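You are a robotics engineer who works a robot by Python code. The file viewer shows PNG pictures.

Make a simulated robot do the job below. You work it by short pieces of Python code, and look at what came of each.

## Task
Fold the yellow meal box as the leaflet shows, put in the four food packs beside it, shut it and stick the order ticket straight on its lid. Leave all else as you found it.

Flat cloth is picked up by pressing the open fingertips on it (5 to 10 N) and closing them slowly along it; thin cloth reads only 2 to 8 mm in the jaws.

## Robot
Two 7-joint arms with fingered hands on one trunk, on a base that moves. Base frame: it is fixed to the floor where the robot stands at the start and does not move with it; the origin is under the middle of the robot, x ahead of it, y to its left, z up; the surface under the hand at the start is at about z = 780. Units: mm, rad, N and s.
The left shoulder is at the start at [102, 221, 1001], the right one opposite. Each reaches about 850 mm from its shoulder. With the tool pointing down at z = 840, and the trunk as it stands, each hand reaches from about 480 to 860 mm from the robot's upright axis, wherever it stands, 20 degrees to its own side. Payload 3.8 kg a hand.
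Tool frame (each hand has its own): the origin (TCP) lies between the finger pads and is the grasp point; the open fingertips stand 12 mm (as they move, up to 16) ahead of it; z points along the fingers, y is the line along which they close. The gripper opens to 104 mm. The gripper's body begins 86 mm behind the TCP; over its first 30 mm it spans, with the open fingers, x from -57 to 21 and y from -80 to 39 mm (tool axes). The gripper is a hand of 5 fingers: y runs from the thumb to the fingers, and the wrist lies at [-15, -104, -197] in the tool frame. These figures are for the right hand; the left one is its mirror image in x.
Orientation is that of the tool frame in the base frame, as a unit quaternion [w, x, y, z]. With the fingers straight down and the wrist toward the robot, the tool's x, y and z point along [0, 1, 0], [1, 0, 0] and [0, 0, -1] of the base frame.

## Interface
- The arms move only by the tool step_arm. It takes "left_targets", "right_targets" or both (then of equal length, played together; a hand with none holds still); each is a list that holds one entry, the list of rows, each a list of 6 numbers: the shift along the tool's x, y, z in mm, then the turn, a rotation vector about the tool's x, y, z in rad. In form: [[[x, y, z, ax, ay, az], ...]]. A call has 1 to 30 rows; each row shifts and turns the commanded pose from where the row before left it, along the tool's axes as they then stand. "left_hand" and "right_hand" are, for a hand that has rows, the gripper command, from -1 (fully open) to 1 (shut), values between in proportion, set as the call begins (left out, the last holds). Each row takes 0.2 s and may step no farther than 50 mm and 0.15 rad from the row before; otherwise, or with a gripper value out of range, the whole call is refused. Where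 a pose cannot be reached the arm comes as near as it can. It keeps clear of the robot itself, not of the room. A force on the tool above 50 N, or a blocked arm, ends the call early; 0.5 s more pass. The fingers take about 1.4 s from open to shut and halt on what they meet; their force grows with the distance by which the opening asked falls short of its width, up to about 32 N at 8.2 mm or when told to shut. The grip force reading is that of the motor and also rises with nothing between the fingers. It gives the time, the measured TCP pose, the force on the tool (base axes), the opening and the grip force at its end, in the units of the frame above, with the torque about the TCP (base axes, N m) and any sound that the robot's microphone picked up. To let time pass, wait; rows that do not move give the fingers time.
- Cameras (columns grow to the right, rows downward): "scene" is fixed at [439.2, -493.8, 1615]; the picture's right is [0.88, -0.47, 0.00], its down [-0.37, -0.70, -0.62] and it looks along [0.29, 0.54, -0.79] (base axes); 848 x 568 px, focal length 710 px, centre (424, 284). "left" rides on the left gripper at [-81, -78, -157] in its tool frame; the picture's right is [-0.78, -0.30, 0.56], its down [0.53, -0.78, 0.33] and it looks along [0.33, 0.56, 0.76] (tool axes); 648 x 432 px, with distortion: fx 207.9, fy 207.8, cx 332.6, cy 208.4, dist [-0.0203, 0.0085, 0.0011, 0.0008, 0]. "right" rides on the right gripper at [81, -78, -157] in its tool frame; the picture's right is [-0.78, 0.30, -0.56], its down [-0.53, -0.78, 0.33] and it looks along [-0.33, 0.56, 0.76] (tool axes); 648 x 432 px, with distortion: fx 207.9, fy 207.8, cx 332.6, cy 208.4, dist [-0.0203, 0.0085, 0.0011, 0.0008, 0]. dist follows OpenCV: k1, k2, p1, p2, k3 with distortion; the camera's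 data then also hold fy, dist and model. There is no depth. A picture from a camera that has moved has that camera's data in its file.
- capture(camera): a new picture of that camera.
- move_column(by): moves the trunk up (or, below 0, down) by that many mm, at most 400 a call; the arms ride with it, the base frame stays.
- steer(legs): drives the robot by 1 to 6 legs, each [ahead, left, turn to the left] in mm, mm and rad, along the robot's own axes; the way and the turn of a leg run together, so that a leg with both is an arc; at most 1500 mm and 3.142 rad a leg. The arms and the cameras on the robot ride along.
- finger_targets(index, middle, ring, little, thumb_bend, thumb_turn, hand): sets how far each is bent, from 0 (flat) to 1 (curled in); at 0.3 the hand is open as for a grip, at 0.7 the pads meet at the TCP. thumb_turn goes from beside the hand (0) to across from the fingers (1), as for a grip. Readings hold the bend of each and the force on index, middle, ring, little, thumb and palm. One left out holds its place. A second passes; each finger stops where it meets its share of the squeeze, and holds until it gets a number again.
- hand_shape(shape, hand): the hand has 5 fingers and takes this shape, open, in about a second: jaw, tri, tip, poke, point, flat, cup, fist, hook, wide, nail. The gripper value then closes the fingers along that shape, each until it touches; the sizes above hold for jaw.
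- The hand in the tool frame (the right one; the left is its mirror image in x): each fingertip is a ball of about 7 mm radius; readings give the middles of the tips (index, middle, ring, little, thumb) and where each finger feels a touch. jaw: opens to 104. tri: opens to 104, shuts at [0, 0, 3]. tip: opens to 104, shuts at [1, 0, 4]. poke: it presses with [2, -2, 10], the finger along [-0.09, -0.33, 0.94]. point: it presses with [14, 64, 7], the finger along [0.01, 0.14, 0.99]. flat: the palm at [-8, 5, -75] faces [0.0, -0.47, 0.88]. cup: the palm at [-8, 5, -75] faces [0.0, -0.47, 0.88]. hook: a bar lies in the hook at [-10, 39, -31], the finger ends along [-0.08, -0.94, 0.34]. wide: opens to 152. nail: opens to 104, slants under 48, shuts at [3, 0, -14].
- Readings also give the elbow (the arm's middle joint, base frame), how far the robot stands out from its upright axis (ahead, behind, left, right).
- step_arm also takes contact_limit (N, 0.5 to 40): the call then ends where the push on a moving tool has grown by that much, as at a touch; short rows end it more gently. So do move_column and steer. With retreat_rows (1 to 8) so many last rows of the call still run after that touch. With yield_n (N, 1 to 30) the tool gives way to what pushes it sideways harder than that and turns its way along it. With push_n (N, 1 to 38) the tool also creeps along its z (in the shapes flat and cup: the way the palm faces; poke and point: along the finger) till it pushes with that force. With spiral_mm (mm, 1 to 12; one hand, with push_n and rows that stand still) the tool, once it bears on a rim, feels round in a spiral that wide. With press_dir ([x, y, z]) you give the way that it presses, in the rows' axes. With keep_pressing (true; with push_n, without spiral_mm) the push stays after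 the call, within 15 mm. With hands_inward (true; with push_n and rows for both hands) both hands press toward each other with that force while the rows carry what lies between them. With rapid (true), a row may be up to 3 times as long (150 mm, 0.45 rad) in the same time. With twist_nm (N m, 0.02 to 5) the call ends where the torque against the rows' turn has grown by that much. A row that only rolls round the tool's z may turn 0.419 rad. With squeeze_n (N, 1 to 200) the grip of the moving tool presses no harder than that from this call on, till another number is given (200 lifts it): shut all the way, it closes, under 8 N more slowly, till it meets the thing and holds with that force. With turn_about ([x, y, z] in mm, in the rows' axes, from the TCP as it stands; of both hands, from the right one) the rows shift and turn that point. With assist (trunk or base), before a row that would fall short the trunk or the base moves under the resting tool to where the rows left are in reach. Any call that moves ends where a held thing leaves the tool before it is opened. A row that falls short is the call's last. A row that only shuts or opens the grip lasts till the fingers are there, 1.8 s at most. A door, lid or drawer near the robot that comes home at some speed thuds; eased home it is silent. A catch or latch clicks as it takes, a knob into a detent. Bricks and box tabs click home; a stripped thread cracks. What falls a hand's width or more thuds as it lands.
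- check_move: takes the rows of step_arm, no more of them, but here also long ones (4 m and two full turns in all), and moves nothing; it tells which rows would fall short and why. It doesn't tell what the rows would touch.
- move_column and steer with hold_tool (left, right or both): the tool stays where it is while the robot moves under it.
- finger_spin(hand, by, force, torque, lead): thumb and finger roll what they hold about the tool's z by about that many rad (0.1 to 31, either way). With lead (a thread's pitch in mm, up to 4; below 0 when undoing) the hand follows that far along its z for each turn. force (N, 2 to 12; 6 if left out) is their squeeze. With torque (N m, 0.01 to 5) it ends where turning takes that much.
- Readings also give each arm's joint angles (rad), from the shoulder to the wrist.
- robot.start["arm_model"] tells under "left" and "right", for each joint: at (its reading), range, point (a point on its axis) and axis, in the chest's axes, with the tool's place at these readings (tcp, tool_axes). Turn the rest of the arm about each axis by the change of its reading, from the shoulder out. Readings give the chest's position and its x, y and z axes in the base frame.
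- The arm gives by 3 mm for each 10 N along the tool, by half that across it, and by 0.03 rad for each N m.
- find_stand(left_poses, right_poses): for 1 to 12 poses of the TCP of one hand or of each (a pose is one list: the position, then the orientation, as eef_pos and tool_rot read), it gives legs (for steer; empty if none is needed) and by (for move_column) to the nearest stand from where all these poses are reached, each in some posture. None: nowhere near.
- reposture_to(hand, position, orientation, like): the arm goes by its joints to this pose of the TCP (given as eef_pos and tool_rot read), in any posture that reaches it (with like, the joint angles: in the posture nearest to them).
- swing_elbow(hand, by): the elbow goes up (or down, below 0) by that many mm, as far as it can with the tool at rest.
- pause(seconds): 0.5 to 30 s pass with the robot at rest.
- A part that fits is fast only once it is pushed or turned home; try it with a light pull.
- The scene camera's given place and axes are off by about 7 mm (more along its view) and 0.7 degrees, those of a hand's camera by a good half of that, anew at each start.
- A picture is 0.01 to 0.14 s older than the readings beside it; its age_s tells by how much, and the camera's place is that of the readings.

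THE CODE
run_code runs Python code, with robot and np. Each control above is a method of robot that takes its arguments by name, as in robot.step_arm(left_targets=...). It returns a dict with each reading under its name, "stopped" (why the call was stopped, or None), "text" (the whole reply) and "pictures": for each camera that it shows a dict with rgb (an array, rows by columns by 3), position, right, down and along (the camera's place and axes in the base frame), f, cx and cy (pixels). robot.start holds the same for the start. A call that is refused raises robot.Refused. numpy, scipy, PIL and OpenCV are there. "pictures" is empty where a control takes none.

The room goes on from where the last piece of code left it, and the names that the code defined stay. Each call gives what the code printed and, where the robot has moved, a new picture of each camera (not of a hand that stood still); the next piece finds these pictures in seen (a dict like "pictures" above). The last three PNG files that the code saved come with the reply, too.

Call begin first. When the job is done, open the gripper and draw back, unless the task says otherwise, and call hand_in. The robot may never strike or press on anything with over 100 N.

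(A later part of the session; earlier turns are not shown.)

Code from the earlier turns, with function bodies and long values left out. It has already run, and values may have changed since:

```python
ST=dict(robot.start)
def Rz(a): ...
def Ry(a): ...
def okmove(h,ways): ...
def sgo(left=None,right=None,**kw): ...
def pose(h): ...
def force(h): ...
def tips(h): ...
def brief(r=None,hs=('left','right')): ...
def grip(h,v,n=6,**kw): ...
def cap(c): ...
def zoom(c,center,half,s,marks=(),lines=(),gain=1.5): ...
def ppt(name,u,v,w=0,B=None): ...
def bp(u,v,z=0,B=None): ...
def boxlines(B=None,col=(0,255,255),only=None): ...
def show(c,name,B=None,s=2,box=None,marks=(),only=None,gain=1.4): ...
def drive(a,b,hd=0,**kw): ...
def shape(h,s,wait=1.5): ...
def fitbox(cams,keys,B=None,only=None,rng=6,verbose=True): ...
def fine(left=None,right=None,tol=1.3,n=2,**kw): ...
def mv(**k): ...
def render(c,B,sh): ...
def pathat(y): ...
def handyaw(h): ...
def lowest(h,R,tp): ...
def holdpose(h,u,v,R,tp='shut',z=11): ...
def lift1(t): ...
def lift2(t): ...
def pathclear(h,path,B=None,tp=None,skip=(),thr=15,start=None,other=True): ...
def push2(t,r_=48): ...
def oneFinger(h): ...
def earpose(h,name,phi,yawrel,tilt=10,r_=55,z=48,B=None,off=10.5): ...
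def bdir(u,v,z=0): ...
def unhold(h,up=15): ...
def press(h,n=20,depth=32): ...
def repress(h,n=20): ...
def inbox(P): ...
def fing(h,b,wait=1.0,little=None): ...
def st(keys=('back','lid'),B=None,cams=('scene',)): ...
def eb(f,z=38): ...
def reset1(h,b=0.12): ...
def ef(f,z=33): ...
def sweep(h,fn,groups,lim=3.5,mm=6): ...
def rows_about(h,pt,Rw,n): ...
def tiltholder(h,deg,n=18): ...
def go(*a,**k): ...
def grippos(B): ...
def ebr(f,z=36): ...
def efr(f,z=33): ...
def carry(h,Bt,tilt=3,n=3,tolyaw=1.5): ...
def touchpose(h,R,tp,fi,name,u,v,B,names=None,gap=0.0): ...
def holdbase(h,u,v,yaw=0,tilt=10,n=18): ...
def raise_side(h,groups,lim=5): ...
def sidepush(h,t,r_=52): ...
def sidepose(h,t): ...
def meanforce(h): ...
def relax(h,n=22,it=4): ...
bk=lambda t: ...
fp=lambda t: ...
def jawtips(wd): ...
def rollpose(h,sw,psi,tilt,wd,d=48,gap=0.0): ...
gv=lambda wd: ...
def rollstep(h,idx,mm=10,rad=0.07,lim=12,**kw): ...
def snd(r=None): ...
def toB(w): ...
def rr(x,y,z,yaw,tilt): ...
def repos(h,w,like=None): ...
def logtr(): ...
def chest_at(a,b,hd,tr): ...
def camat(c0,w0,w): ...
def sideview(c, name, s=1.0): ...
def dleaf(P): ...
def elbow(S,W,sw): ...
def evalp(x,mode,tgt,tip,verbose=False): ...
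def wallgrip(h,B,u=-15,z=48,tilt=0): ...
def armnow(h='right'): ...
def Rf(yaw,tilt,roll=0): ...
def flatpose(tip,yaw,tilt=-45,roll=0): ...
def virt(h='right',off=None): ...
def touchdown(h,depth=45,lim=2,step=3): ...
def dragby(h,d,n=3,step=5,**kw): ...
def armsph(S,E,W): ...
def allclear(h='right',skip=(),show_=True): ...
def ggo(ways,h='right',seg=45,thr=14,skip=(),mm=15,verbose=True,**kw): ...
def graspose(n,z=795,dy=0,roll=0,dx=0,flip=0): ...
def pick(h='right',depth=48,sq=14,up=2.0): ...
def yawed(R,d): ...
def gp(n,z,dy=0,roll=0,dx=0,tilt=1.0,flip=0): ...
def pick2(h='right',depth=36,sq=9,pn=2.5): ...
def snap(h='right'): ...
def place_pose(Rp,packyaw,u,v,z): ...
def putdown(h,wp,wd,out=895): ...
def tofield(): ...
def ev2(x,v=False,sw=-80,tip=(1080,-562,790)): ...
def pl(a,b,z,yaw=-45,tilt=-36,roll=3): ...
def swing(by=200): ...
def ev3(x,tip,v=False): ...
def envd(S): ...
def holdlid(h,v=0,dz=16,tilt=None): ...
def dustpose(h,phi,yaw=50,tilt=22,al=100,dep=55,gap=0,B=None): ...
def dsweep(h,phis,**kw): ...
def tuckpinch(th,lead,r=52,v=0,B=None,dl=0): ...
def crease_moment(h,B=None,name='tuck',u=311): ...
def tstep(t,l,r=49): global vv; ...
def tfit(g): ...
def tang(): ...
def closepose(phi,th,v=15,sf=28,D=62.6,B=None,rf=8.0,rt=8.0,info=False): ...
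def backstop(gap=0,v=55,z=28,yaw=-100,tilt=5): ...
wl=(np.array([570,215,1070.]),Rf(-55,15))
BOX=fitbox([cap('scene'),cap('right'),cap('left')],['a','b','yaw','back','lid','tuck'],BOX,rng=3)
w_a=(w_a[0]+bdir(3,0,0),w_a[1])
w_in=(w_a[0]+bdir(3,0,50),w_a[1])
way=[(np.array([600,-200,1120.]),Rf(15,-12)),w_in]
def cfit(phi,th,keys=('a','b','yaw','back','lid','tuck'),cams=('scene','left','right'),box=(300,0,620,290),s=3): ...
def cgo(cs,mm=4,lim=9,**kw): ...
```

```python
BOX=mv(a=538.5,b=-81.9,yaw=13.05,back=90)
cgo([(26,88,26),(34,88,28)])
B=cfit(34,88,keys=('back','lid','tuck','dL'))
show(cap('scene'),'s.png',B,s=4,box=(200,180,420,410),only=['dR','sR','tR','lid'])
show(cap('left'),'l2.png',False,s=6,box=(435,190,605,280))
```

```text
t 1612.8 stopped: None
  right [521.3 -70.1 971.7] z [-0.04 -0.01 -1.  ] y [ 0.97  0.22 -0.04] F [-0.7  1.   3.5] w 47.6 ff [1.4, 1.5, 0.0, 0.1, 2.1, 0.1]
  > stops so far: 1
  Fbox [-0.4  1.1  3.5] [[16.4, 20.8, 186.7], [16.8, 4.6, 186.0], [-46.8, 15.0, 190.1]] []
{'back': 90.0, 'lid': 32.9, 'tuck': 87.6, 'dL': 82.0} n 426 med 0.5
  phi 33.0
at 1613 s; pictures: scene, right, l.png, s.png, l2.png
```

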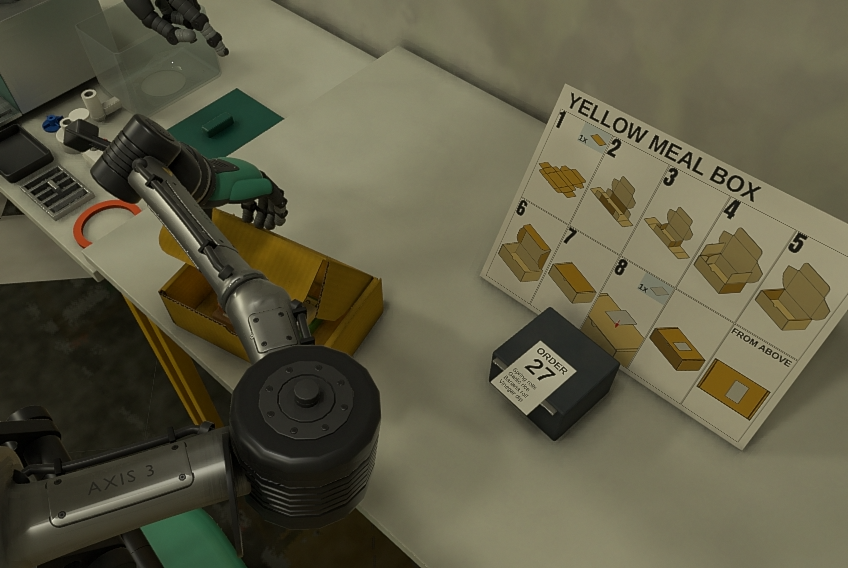

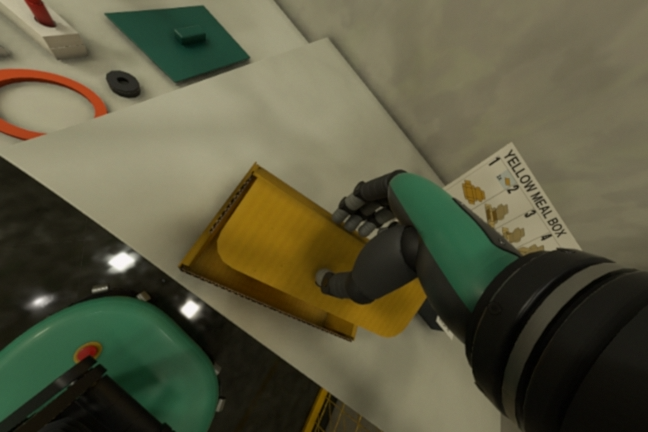

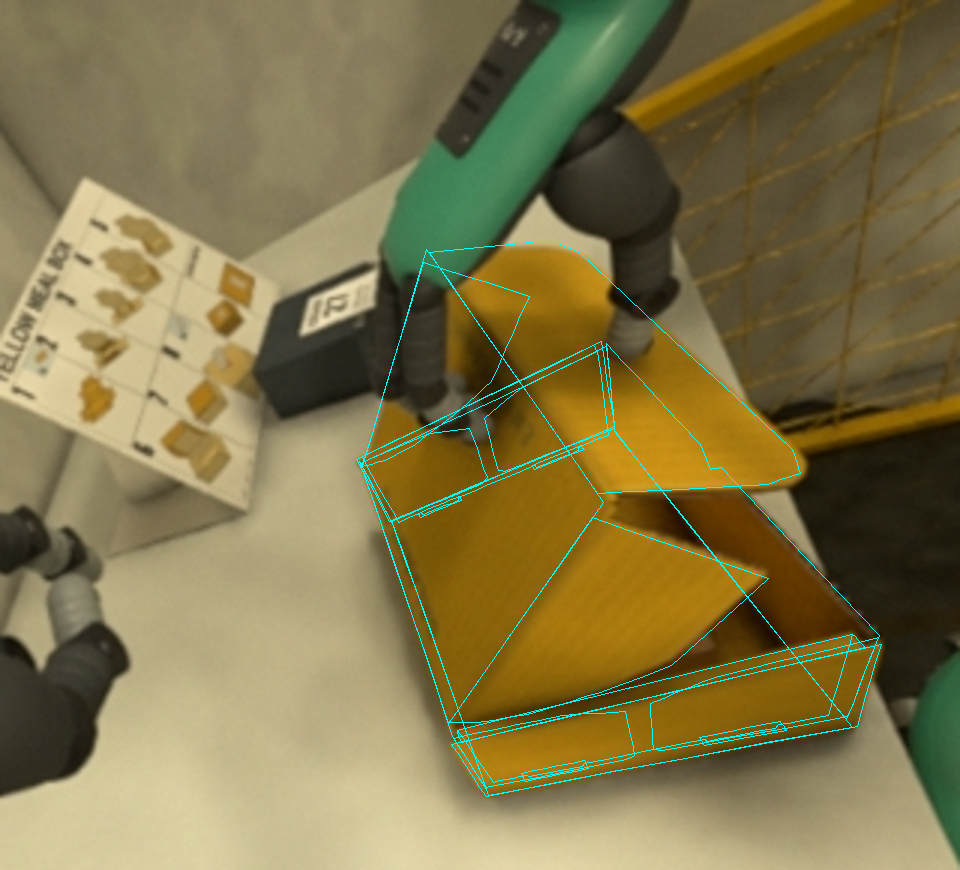

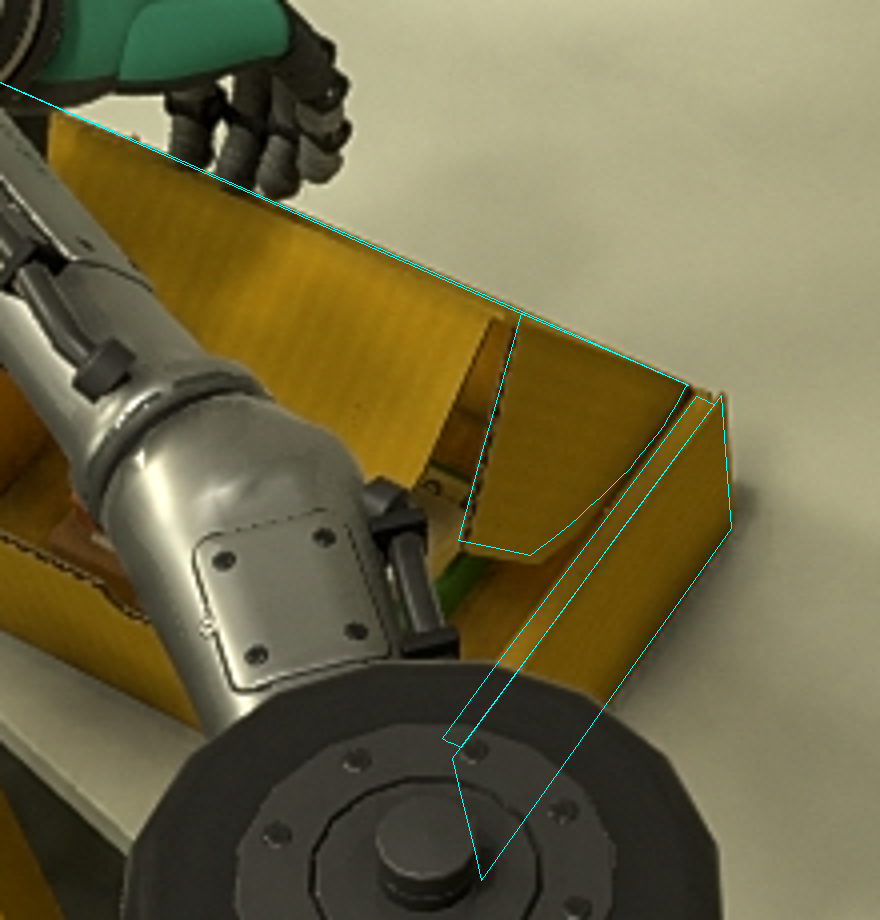

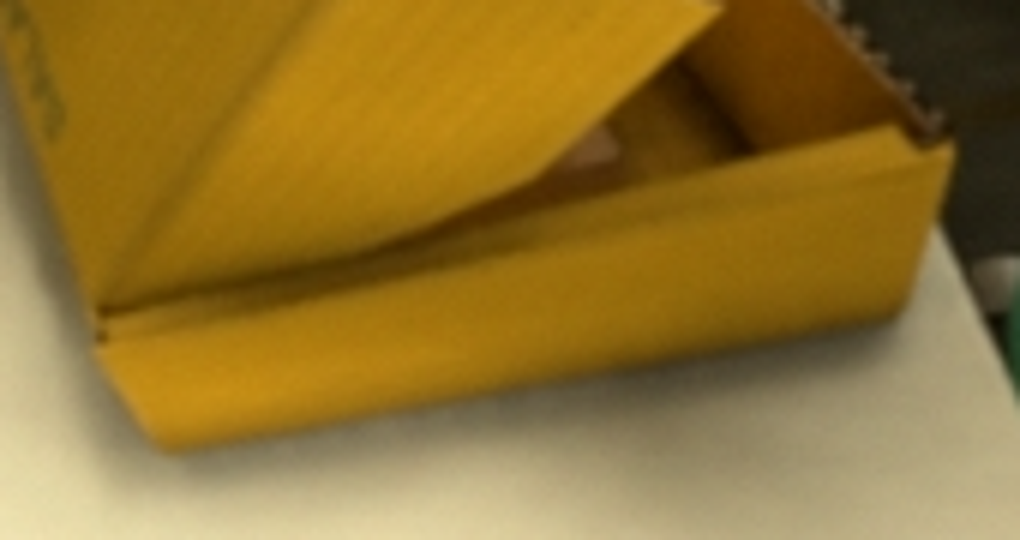

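```python
cgo([(40,89,28)],mm=3,lim=5); cgo([(45,90,28)],mm=3,lim=5); cgo([(50,90,28)],mm=3,lim=5)
B=cfit(50,90,keys=('a','b','yaw','back','lid','tuck'))
show(cap('scene'),'s.png',False,s=4,box=(180,200,420,410))
show(cap('left'),'l2.png',False,s=6,box=(435,170,605,280))
```

```text
t 1614.4 stopped: None
  right [507.8 -73.7 962.4] z [ 0.06  0.02 -1.  ] y [0.97 0.23 0.07] F [ 0.4 -0.6  2.2] w 47.1 ff [0.6, 0.7, 0.1, 0.0, 1.8, 0.0]
  > stops so far: 1
  Fbox [ 0.3 -0.7  2.2] [[2.9, 20.4, 180.7], [3.4, 4.2, 180.0], [-58.9, 14.9, 175.6]] []
t 1615.9 stopped: None
  right [498.4 -78.4 951.6] z [ 0.17  0.04 -0.98] y [0.96 0.22 0.18] F [-0.4  0.5  1. ] w 48.3 ff [0.4, 0.6, 0.0, 0.1, 1.9, 0.1]
  > stops so far: 1
  ! right off by 3.5 mm 0.3 deg
  Fbox [-0.3  0.5  1. ] [[-7.2, 19.0, 173.3], [-6.8, 1.8, 172.8], [-69.7, 14.0, 163.2]] []
t 1617.1 stopped: None
  right [494.6 -76.1 941.2] z [ 0.25  0.06 -0.97] y [0.94 0.22 0.25] F [-0.2 -0.2  2. ] w 47.6 ff [0.2, 0.4, 0.0, 0.1, 2.1, 0.1]
  > stops so far: 1
  Fbox [-0.2 -0.2  2. ] [[-10.1, 22.2, 165.0], [-10.2, 4.9, 164.8], [-72.0, 15.1, 149.9]] []
{'a': 539.7, 'b': -80.7, 'yaw': 12.8, 'back': 90.9, 'lid': 50.2, 'tuck': 89.8} n 394 med 0.43
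  phi 51.1
at 1617 s; pictures: scene, right, l.png, s.png, l2.png
```

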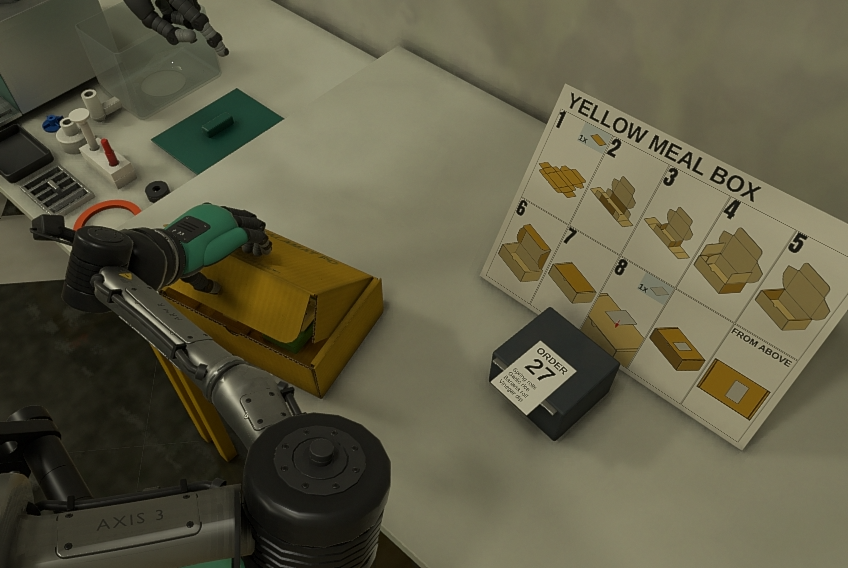

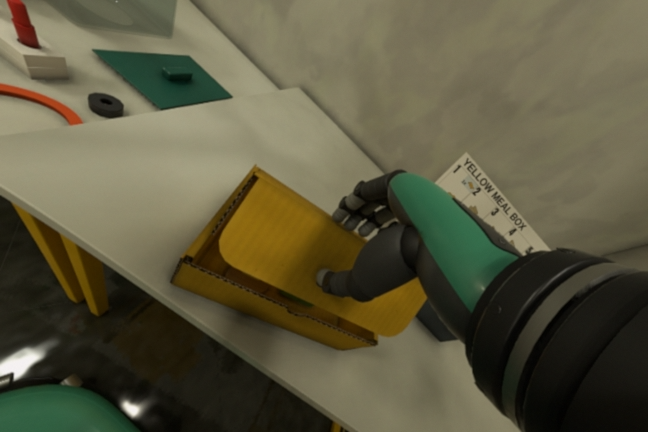

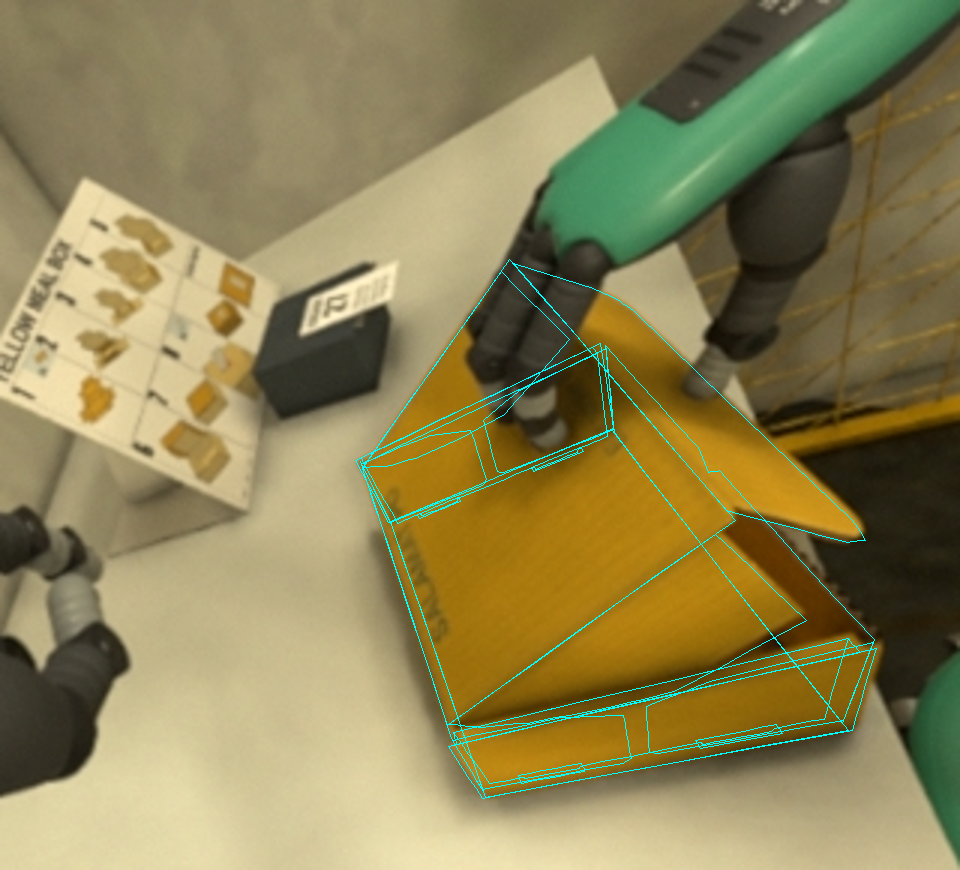

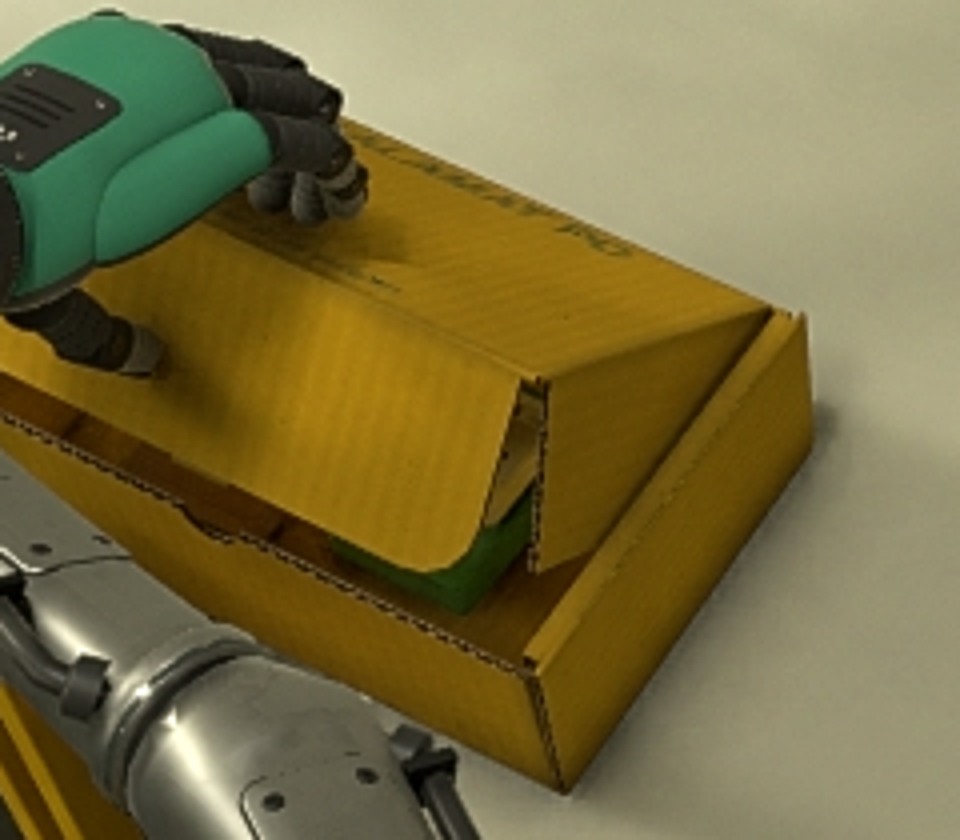

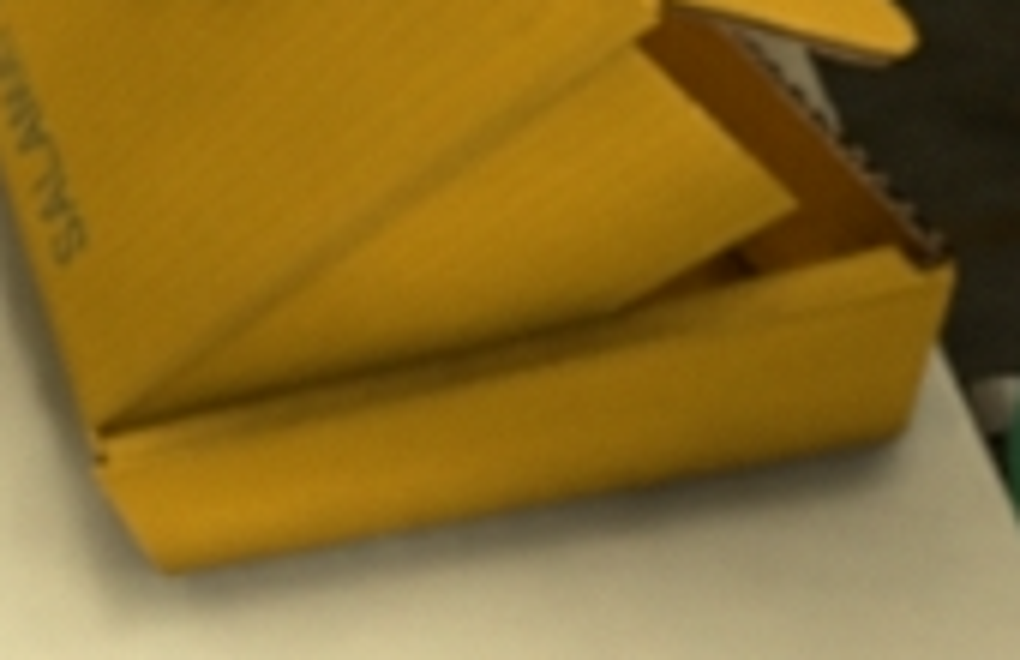

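```python
BOX=mv(lid=50.5,tuck=90,back=90,dL=88,dR=89)
kw=dict(v=58,yaw=-108,tilt=10,z=32)
w1=backstop(gap=22,**kw); w2=backstop(gap=4,**kw)
way=[(w1[0]+[0,30,130],w1[1]),w1]
print(pathclear('left',way,thr=30), okmove('left',way+[w2]))
ggo(way,'left',seg=70,mm=18,thr=8)
sgo(left=w2,mm=4,contact_limit=2); fine(left=w2)
print(np.round(inbox(tips('left'))[0],1), ST['left_finger forces'], ST['right_finger forces'])
```

```text
{'lid': 25, 'back': 21, 'table': 26} None
  ! left off by 3.1 mm 0.2 deg
  E [ 308.  380. 1141.] W [ 615.  272. 1189.] L 483 {} [0.9, 1.12, -0.7, 1.56, 1.94, -1.18, -0.94]
  E [ 334.  351. 1120.] W [ 647.  253. 1150.] L 513 {} [0.93, 0.97, -0.74, 1.4, 1.92, -1.31, -1.14]
  E [ 362.  312. 1103.] W [ 679.  226. 1106.] L 547 {} [0.98, 0.8, -0.8, 1.19, 1.86, -1.42, -1.36]
  ! left off by 3.8 mm 0.2 deg
  E [ 363.  295. 1085.] W [ 680.  213. 1046.] L 562 {'h_lid': 33, 'h_dL': 49} [0.93, 0.73, -0.85, 1.09, 1.85, -1.34, -1.46]
  E [ 367.  263. 1062.] W [678. 197. 978.] L 584 {'h_lid': 26, 'h_dL': 39} [0.88, 0.6, -0.86, 0.9, 1.81, -1.28, -1.59]
t 1624.2 stopped: None
  left [633.9  56.2 803.4] z [-0.02 -0.17 -0.99] y [-0.08 -0.98  0.17] F [-0.3 -0.6  0.5] w 0.0 ff [0.0, 0.0, 0.0, 0.1, 0.0, 0.0]
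  > stops so far: 1
  ! left off by 3.4 mm 0.1 deg
[90.  60.2 33.7] [0.0, 0.0, 0.1, 0.0, 0.0, 0.1] [0.2, 0.2, 0.0, 0.0, 2.3, 0.0]
at 1625 s; pictures: scene, left
```

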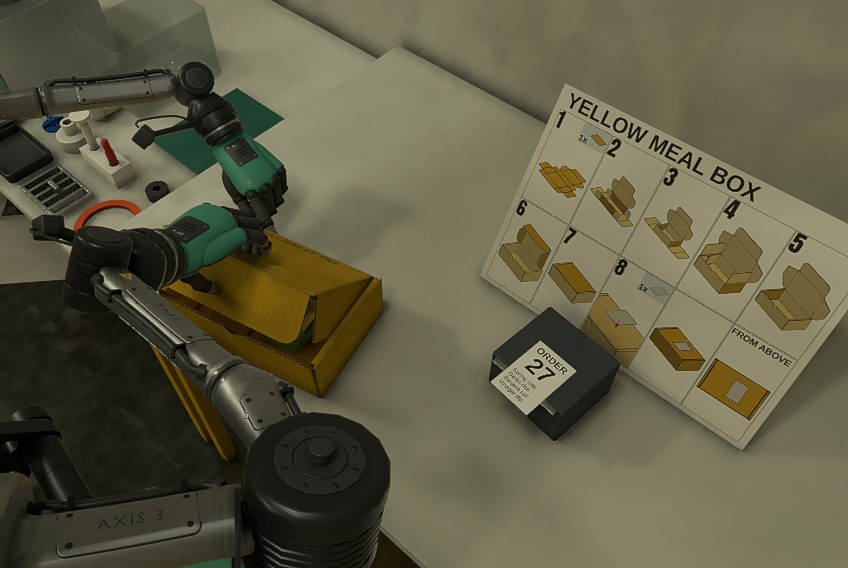

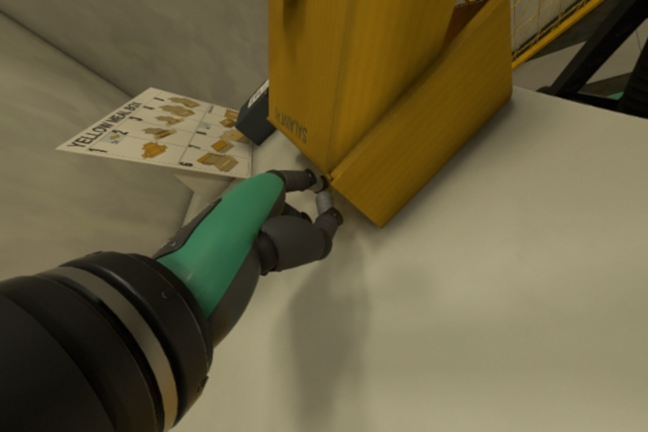

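```python
for g in (2.5,1.2,0):
    go(left=backstop(gap=g,**kw),mm=2,quiet=True); print(np.round(inbox(tips('left'))[0],1),ST['left_finger forces'])
    if max(ST['left_finger forces'])>0.35: break
cgo([(53,96,28),(57,102,28)],mm=3,lim=7); print(ST['left_finger forces'])
cs=[cap('scene'),cap('right')]
B=fitbox(cs,['a','b','yaw','back','lid','tuck','front'],mv(lid=57,tuck=102),rng=4)
print('tip',np.round((ppt('tuck',383,0,0,B)-bp(0,0,0,B))@Rz(B['yaw']),1),'front top',np.round((ppt('front',-157,0,0,B)-bp(0,0,0,B))@Rz(B['yaw']),1))
show(cs[0],'s.png',B,s=5,box=(180,240,400,410),only=['tuck','front','lid']); show(cs[1],'r.png',B,s=4,box=(150,140,440,380),only=['tuck','front','lid'])
```

```text
[90.8 58.8 33.4] [0.1, 0.0, 0.1, 0.1, 0.1, 0.0]
[88.2 58.7 33.5] [0.3, 0.1, 0.0, 0.1, 0.0, 0.0]
[88.  59.1 31.8] [0.6, 0.0, 0.0, 0.1, 0.0, 0.1]
t 1629.1 stopped: None
  right [485.1 -78.7 919.4] z [ 0.53  0.12 -0.84] y [0.82 0.19 0.54] F [-3.   0.6  2.1] w 47.8 ff [0.0, 0.0, 0.0, 0.1, 3.4, 0.0]
  > stops so far: 1
  Fbox [-2.8  1.2  2.1] [[-22.5, 21.3, 152.3], [-23.3, 3.7, 153.1], [-76.9, 13.6, 118.2]] []
[1.9, 0.1, 0.1, 0.0, 0.0, 0.1]
{'a': 540.5, 'b': -82.5, 'yaw': 13.7, 'back': 90.1, 'lid': 59.8, 'tuck': 92.6, 'front': 87.0} n 264 med 0.23
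tip [-87.6  -0.   92.4] front top [-83.1  -0.   78.9]
at 1629 s; pictures: scene, right, s.png, r.png
```

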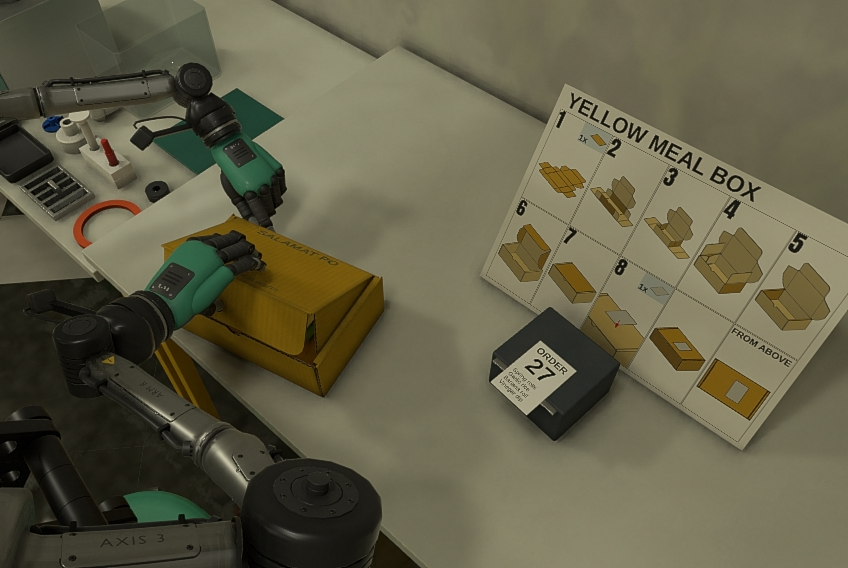

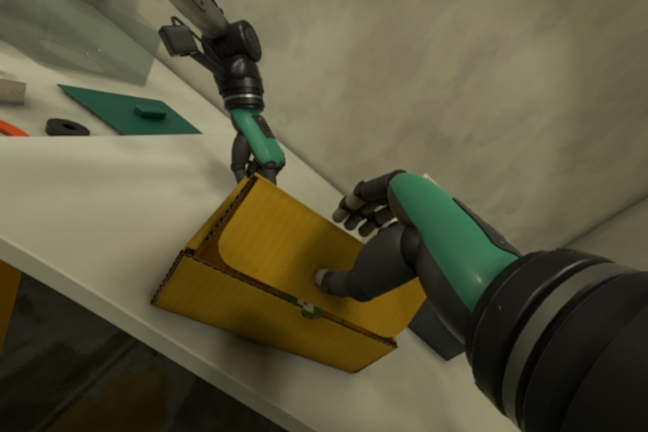

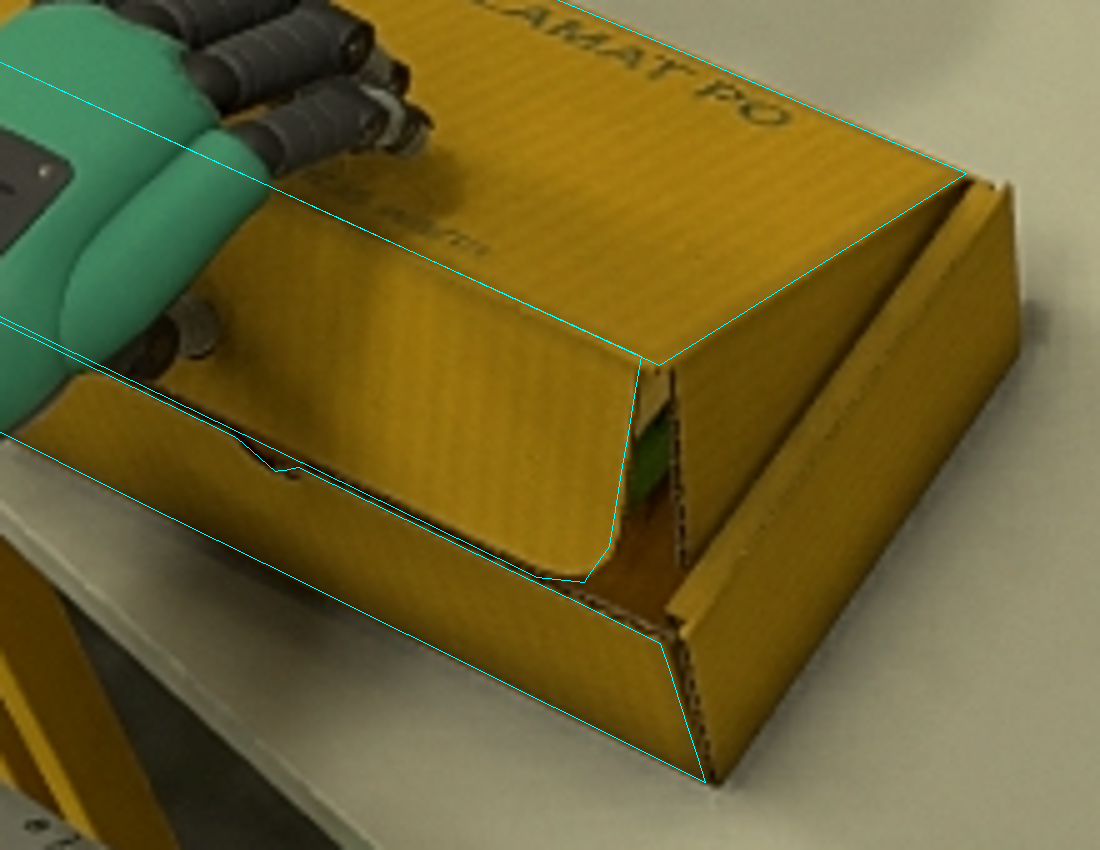

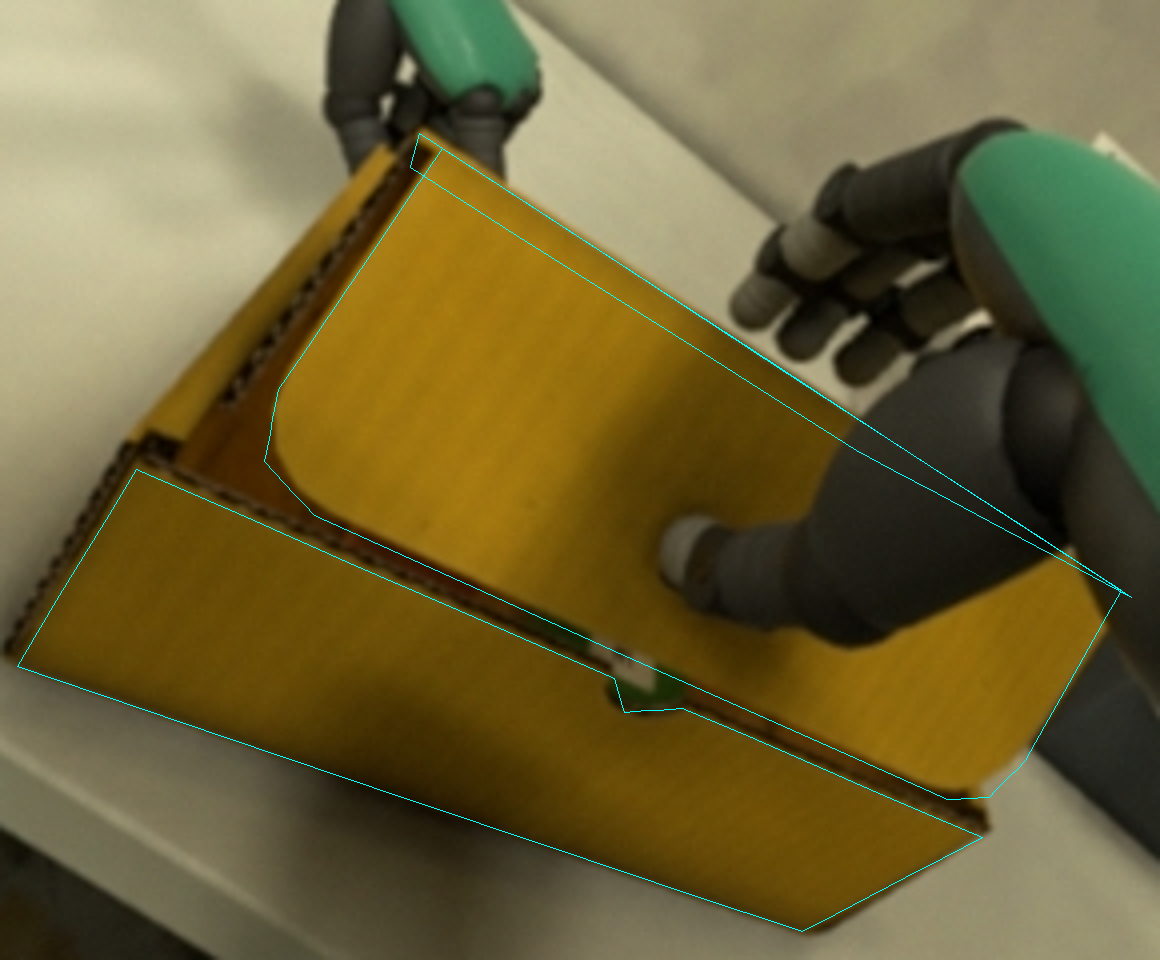

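```python
BOX=mv(a=540.2,b=-82.2,yaw=13.5)
p,R=pose('right'); sgo(right=(p+bdir(6,0,0),R),mm=1.5,contact_limit=5)
print(np.round(inbox(tips('right'))[[0,1,4]],1).tolist(),ST['left_finger forces'])
cs=[cap('scene'),cap('right')]
ims=[]
for c,bx,s in((cs[0],(250,300,350,400),8),):
    L=[]
    for th,col in((98,(255,0,0)),(103,(0,255,0)),(108,(0,255,255))): L+=boxlines(mv(lid=60,tuck=th),col,['tuck'])
    L+=boxlines(mv(lid=60),(255,255,255),['front','lid'])
    zoom(c,(300,345),(55,55),9,(),L,gain=1.5).save('s.png')
zoom(cs[1],(215,235),(65,65),7,(),L,gain=1.5).save('r.png')
```

```text
t 1630.4 stopped: None
  right [492.8 -76.4 920.2] z [ 0.53  0.12 -0.84] y [0.82 0.19 0.54] F [-3.  -0.4  1.6] w 49.3 ff [0.0, 0.1, 0.0, 0.0, 3.9, 0.1]
  > stops so far: 1
[[-15.9, 22.4, 153.1], [-16.8, 4.8, 154.0], [-71.5, 16.8, 119.3]] [2.4, 0.1, 0.1, 0.1, 0.0, 0.0]
at 1630 s; pictures: scene, right, left, s.png, r.png
```

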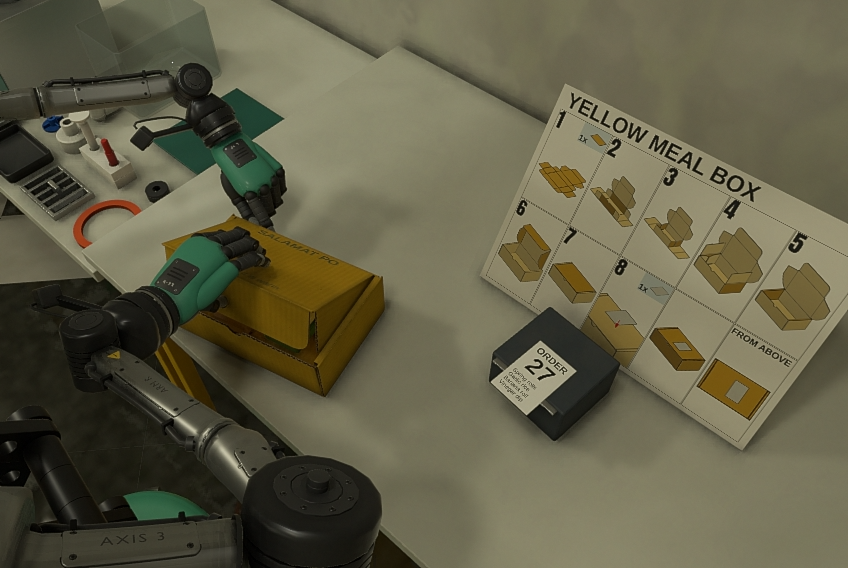

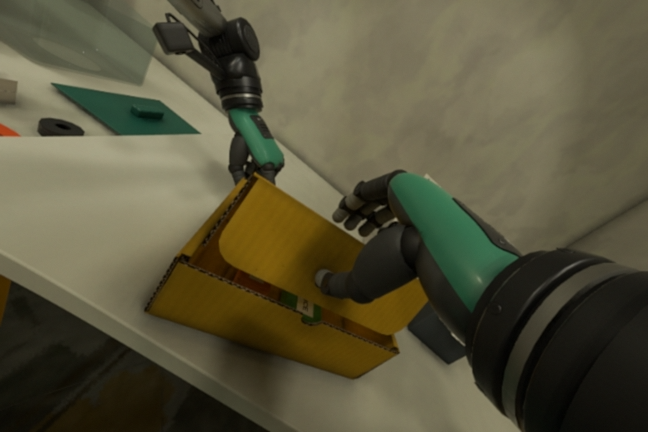

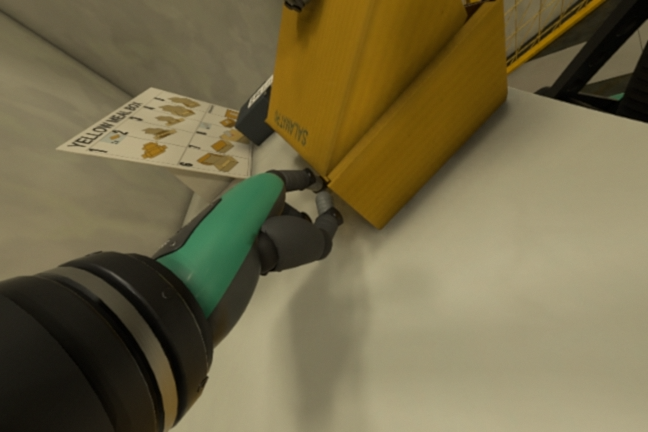

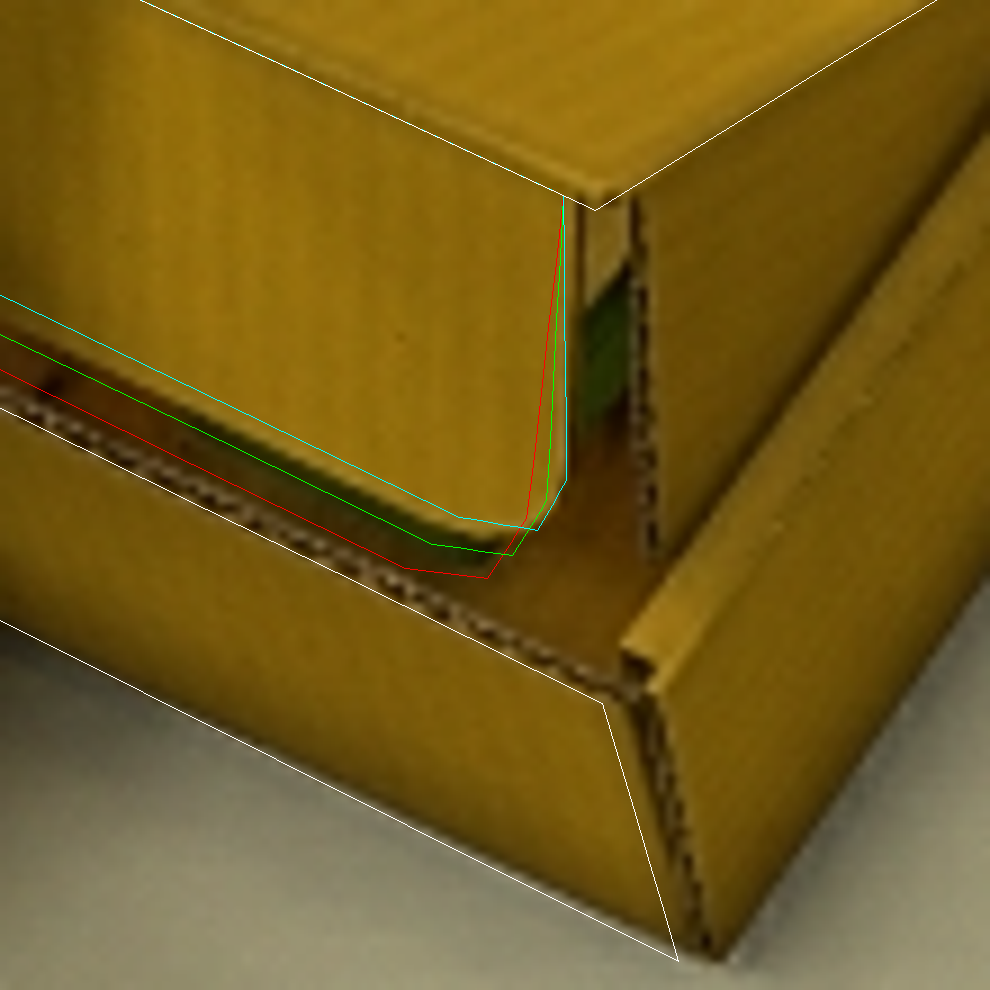

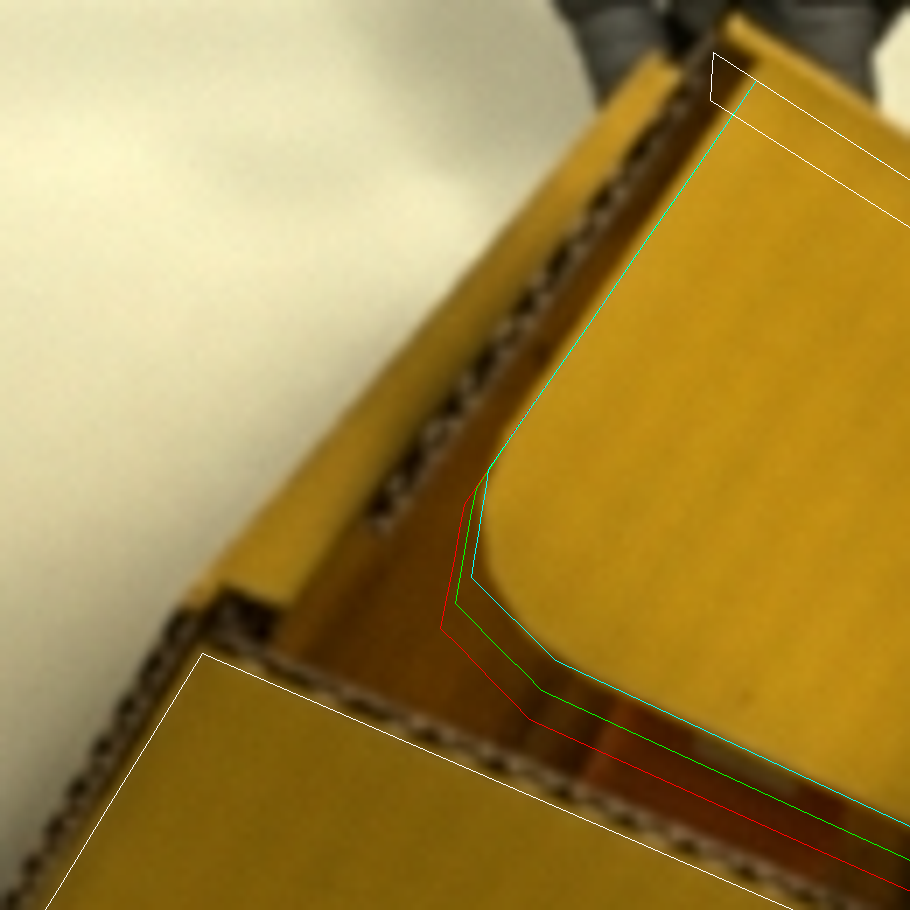

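```python
BOX=mv(a=542,b=-82.2,yaw=13.7)
def abouthinge(w,deg):
    c=ppt('lid',157,0,0); Q=Rz(BOX['yaw'])@Ry(-deg)@Rz(-BOX['yaw']); return (c+Q@(w[0]-c),Q@w[1])
w=pose('right'); w=(w[0]+bdir(0.8,0,-0.5),w[1])
for d in (3.5,7,10.2):
    r=go(right=abouthinge(w,d),mm=2.5,contact_limit=4,quiet=True)
    print(d,r['stopped'],np.round(force('right')@Rz(BOX['yaw']),1),np.round(inbox(tips('right'))[[0,1,4]],1).tolist(),ST['right_finger forces'],ST['left_finger forces'][0],snd())
    if r['stopped']: break
cs=[cap('scene'),cap('right')]
zoom(cs[0],(280,330),(100,80),5,(),(),gain=1.5).save('s.png'); zoom(cs[1],(280,260),(140,110),4,(),(),gain=1.5).save('r.png')
```

```text
3.5 None [-3.  -0.9  2.2] [[-22.3, 21.7, 144.7], [-23.4, 4.1, 145.4], [-74.7, 16.8, 109.1]] [0.1, 0.0, 0.0, 0.0, 3.2, 0.0] 3.2 []
7 None [-3.  -1.4  2. ] [[-24.9, 21.9, 141.0], [-25.9, 4.3, 141.8], [-74.5, 16.2, 101.7]] [0.0, 0.1, 0.1, 0.0, 3.0, 0.1] 3.3 []
10.2 None [-2.6 -0.9  1.1] [[-28.0, 23.2, 133.6], [-29.2, 5.6, 134.2], [-75.5, 18.3, 90.9]] [0.1, 0.0, 0.0, 0.0, 2.6, 0.0] 2.9 []
at 1634 s; pictures: scene, right, s.png, r.png
```

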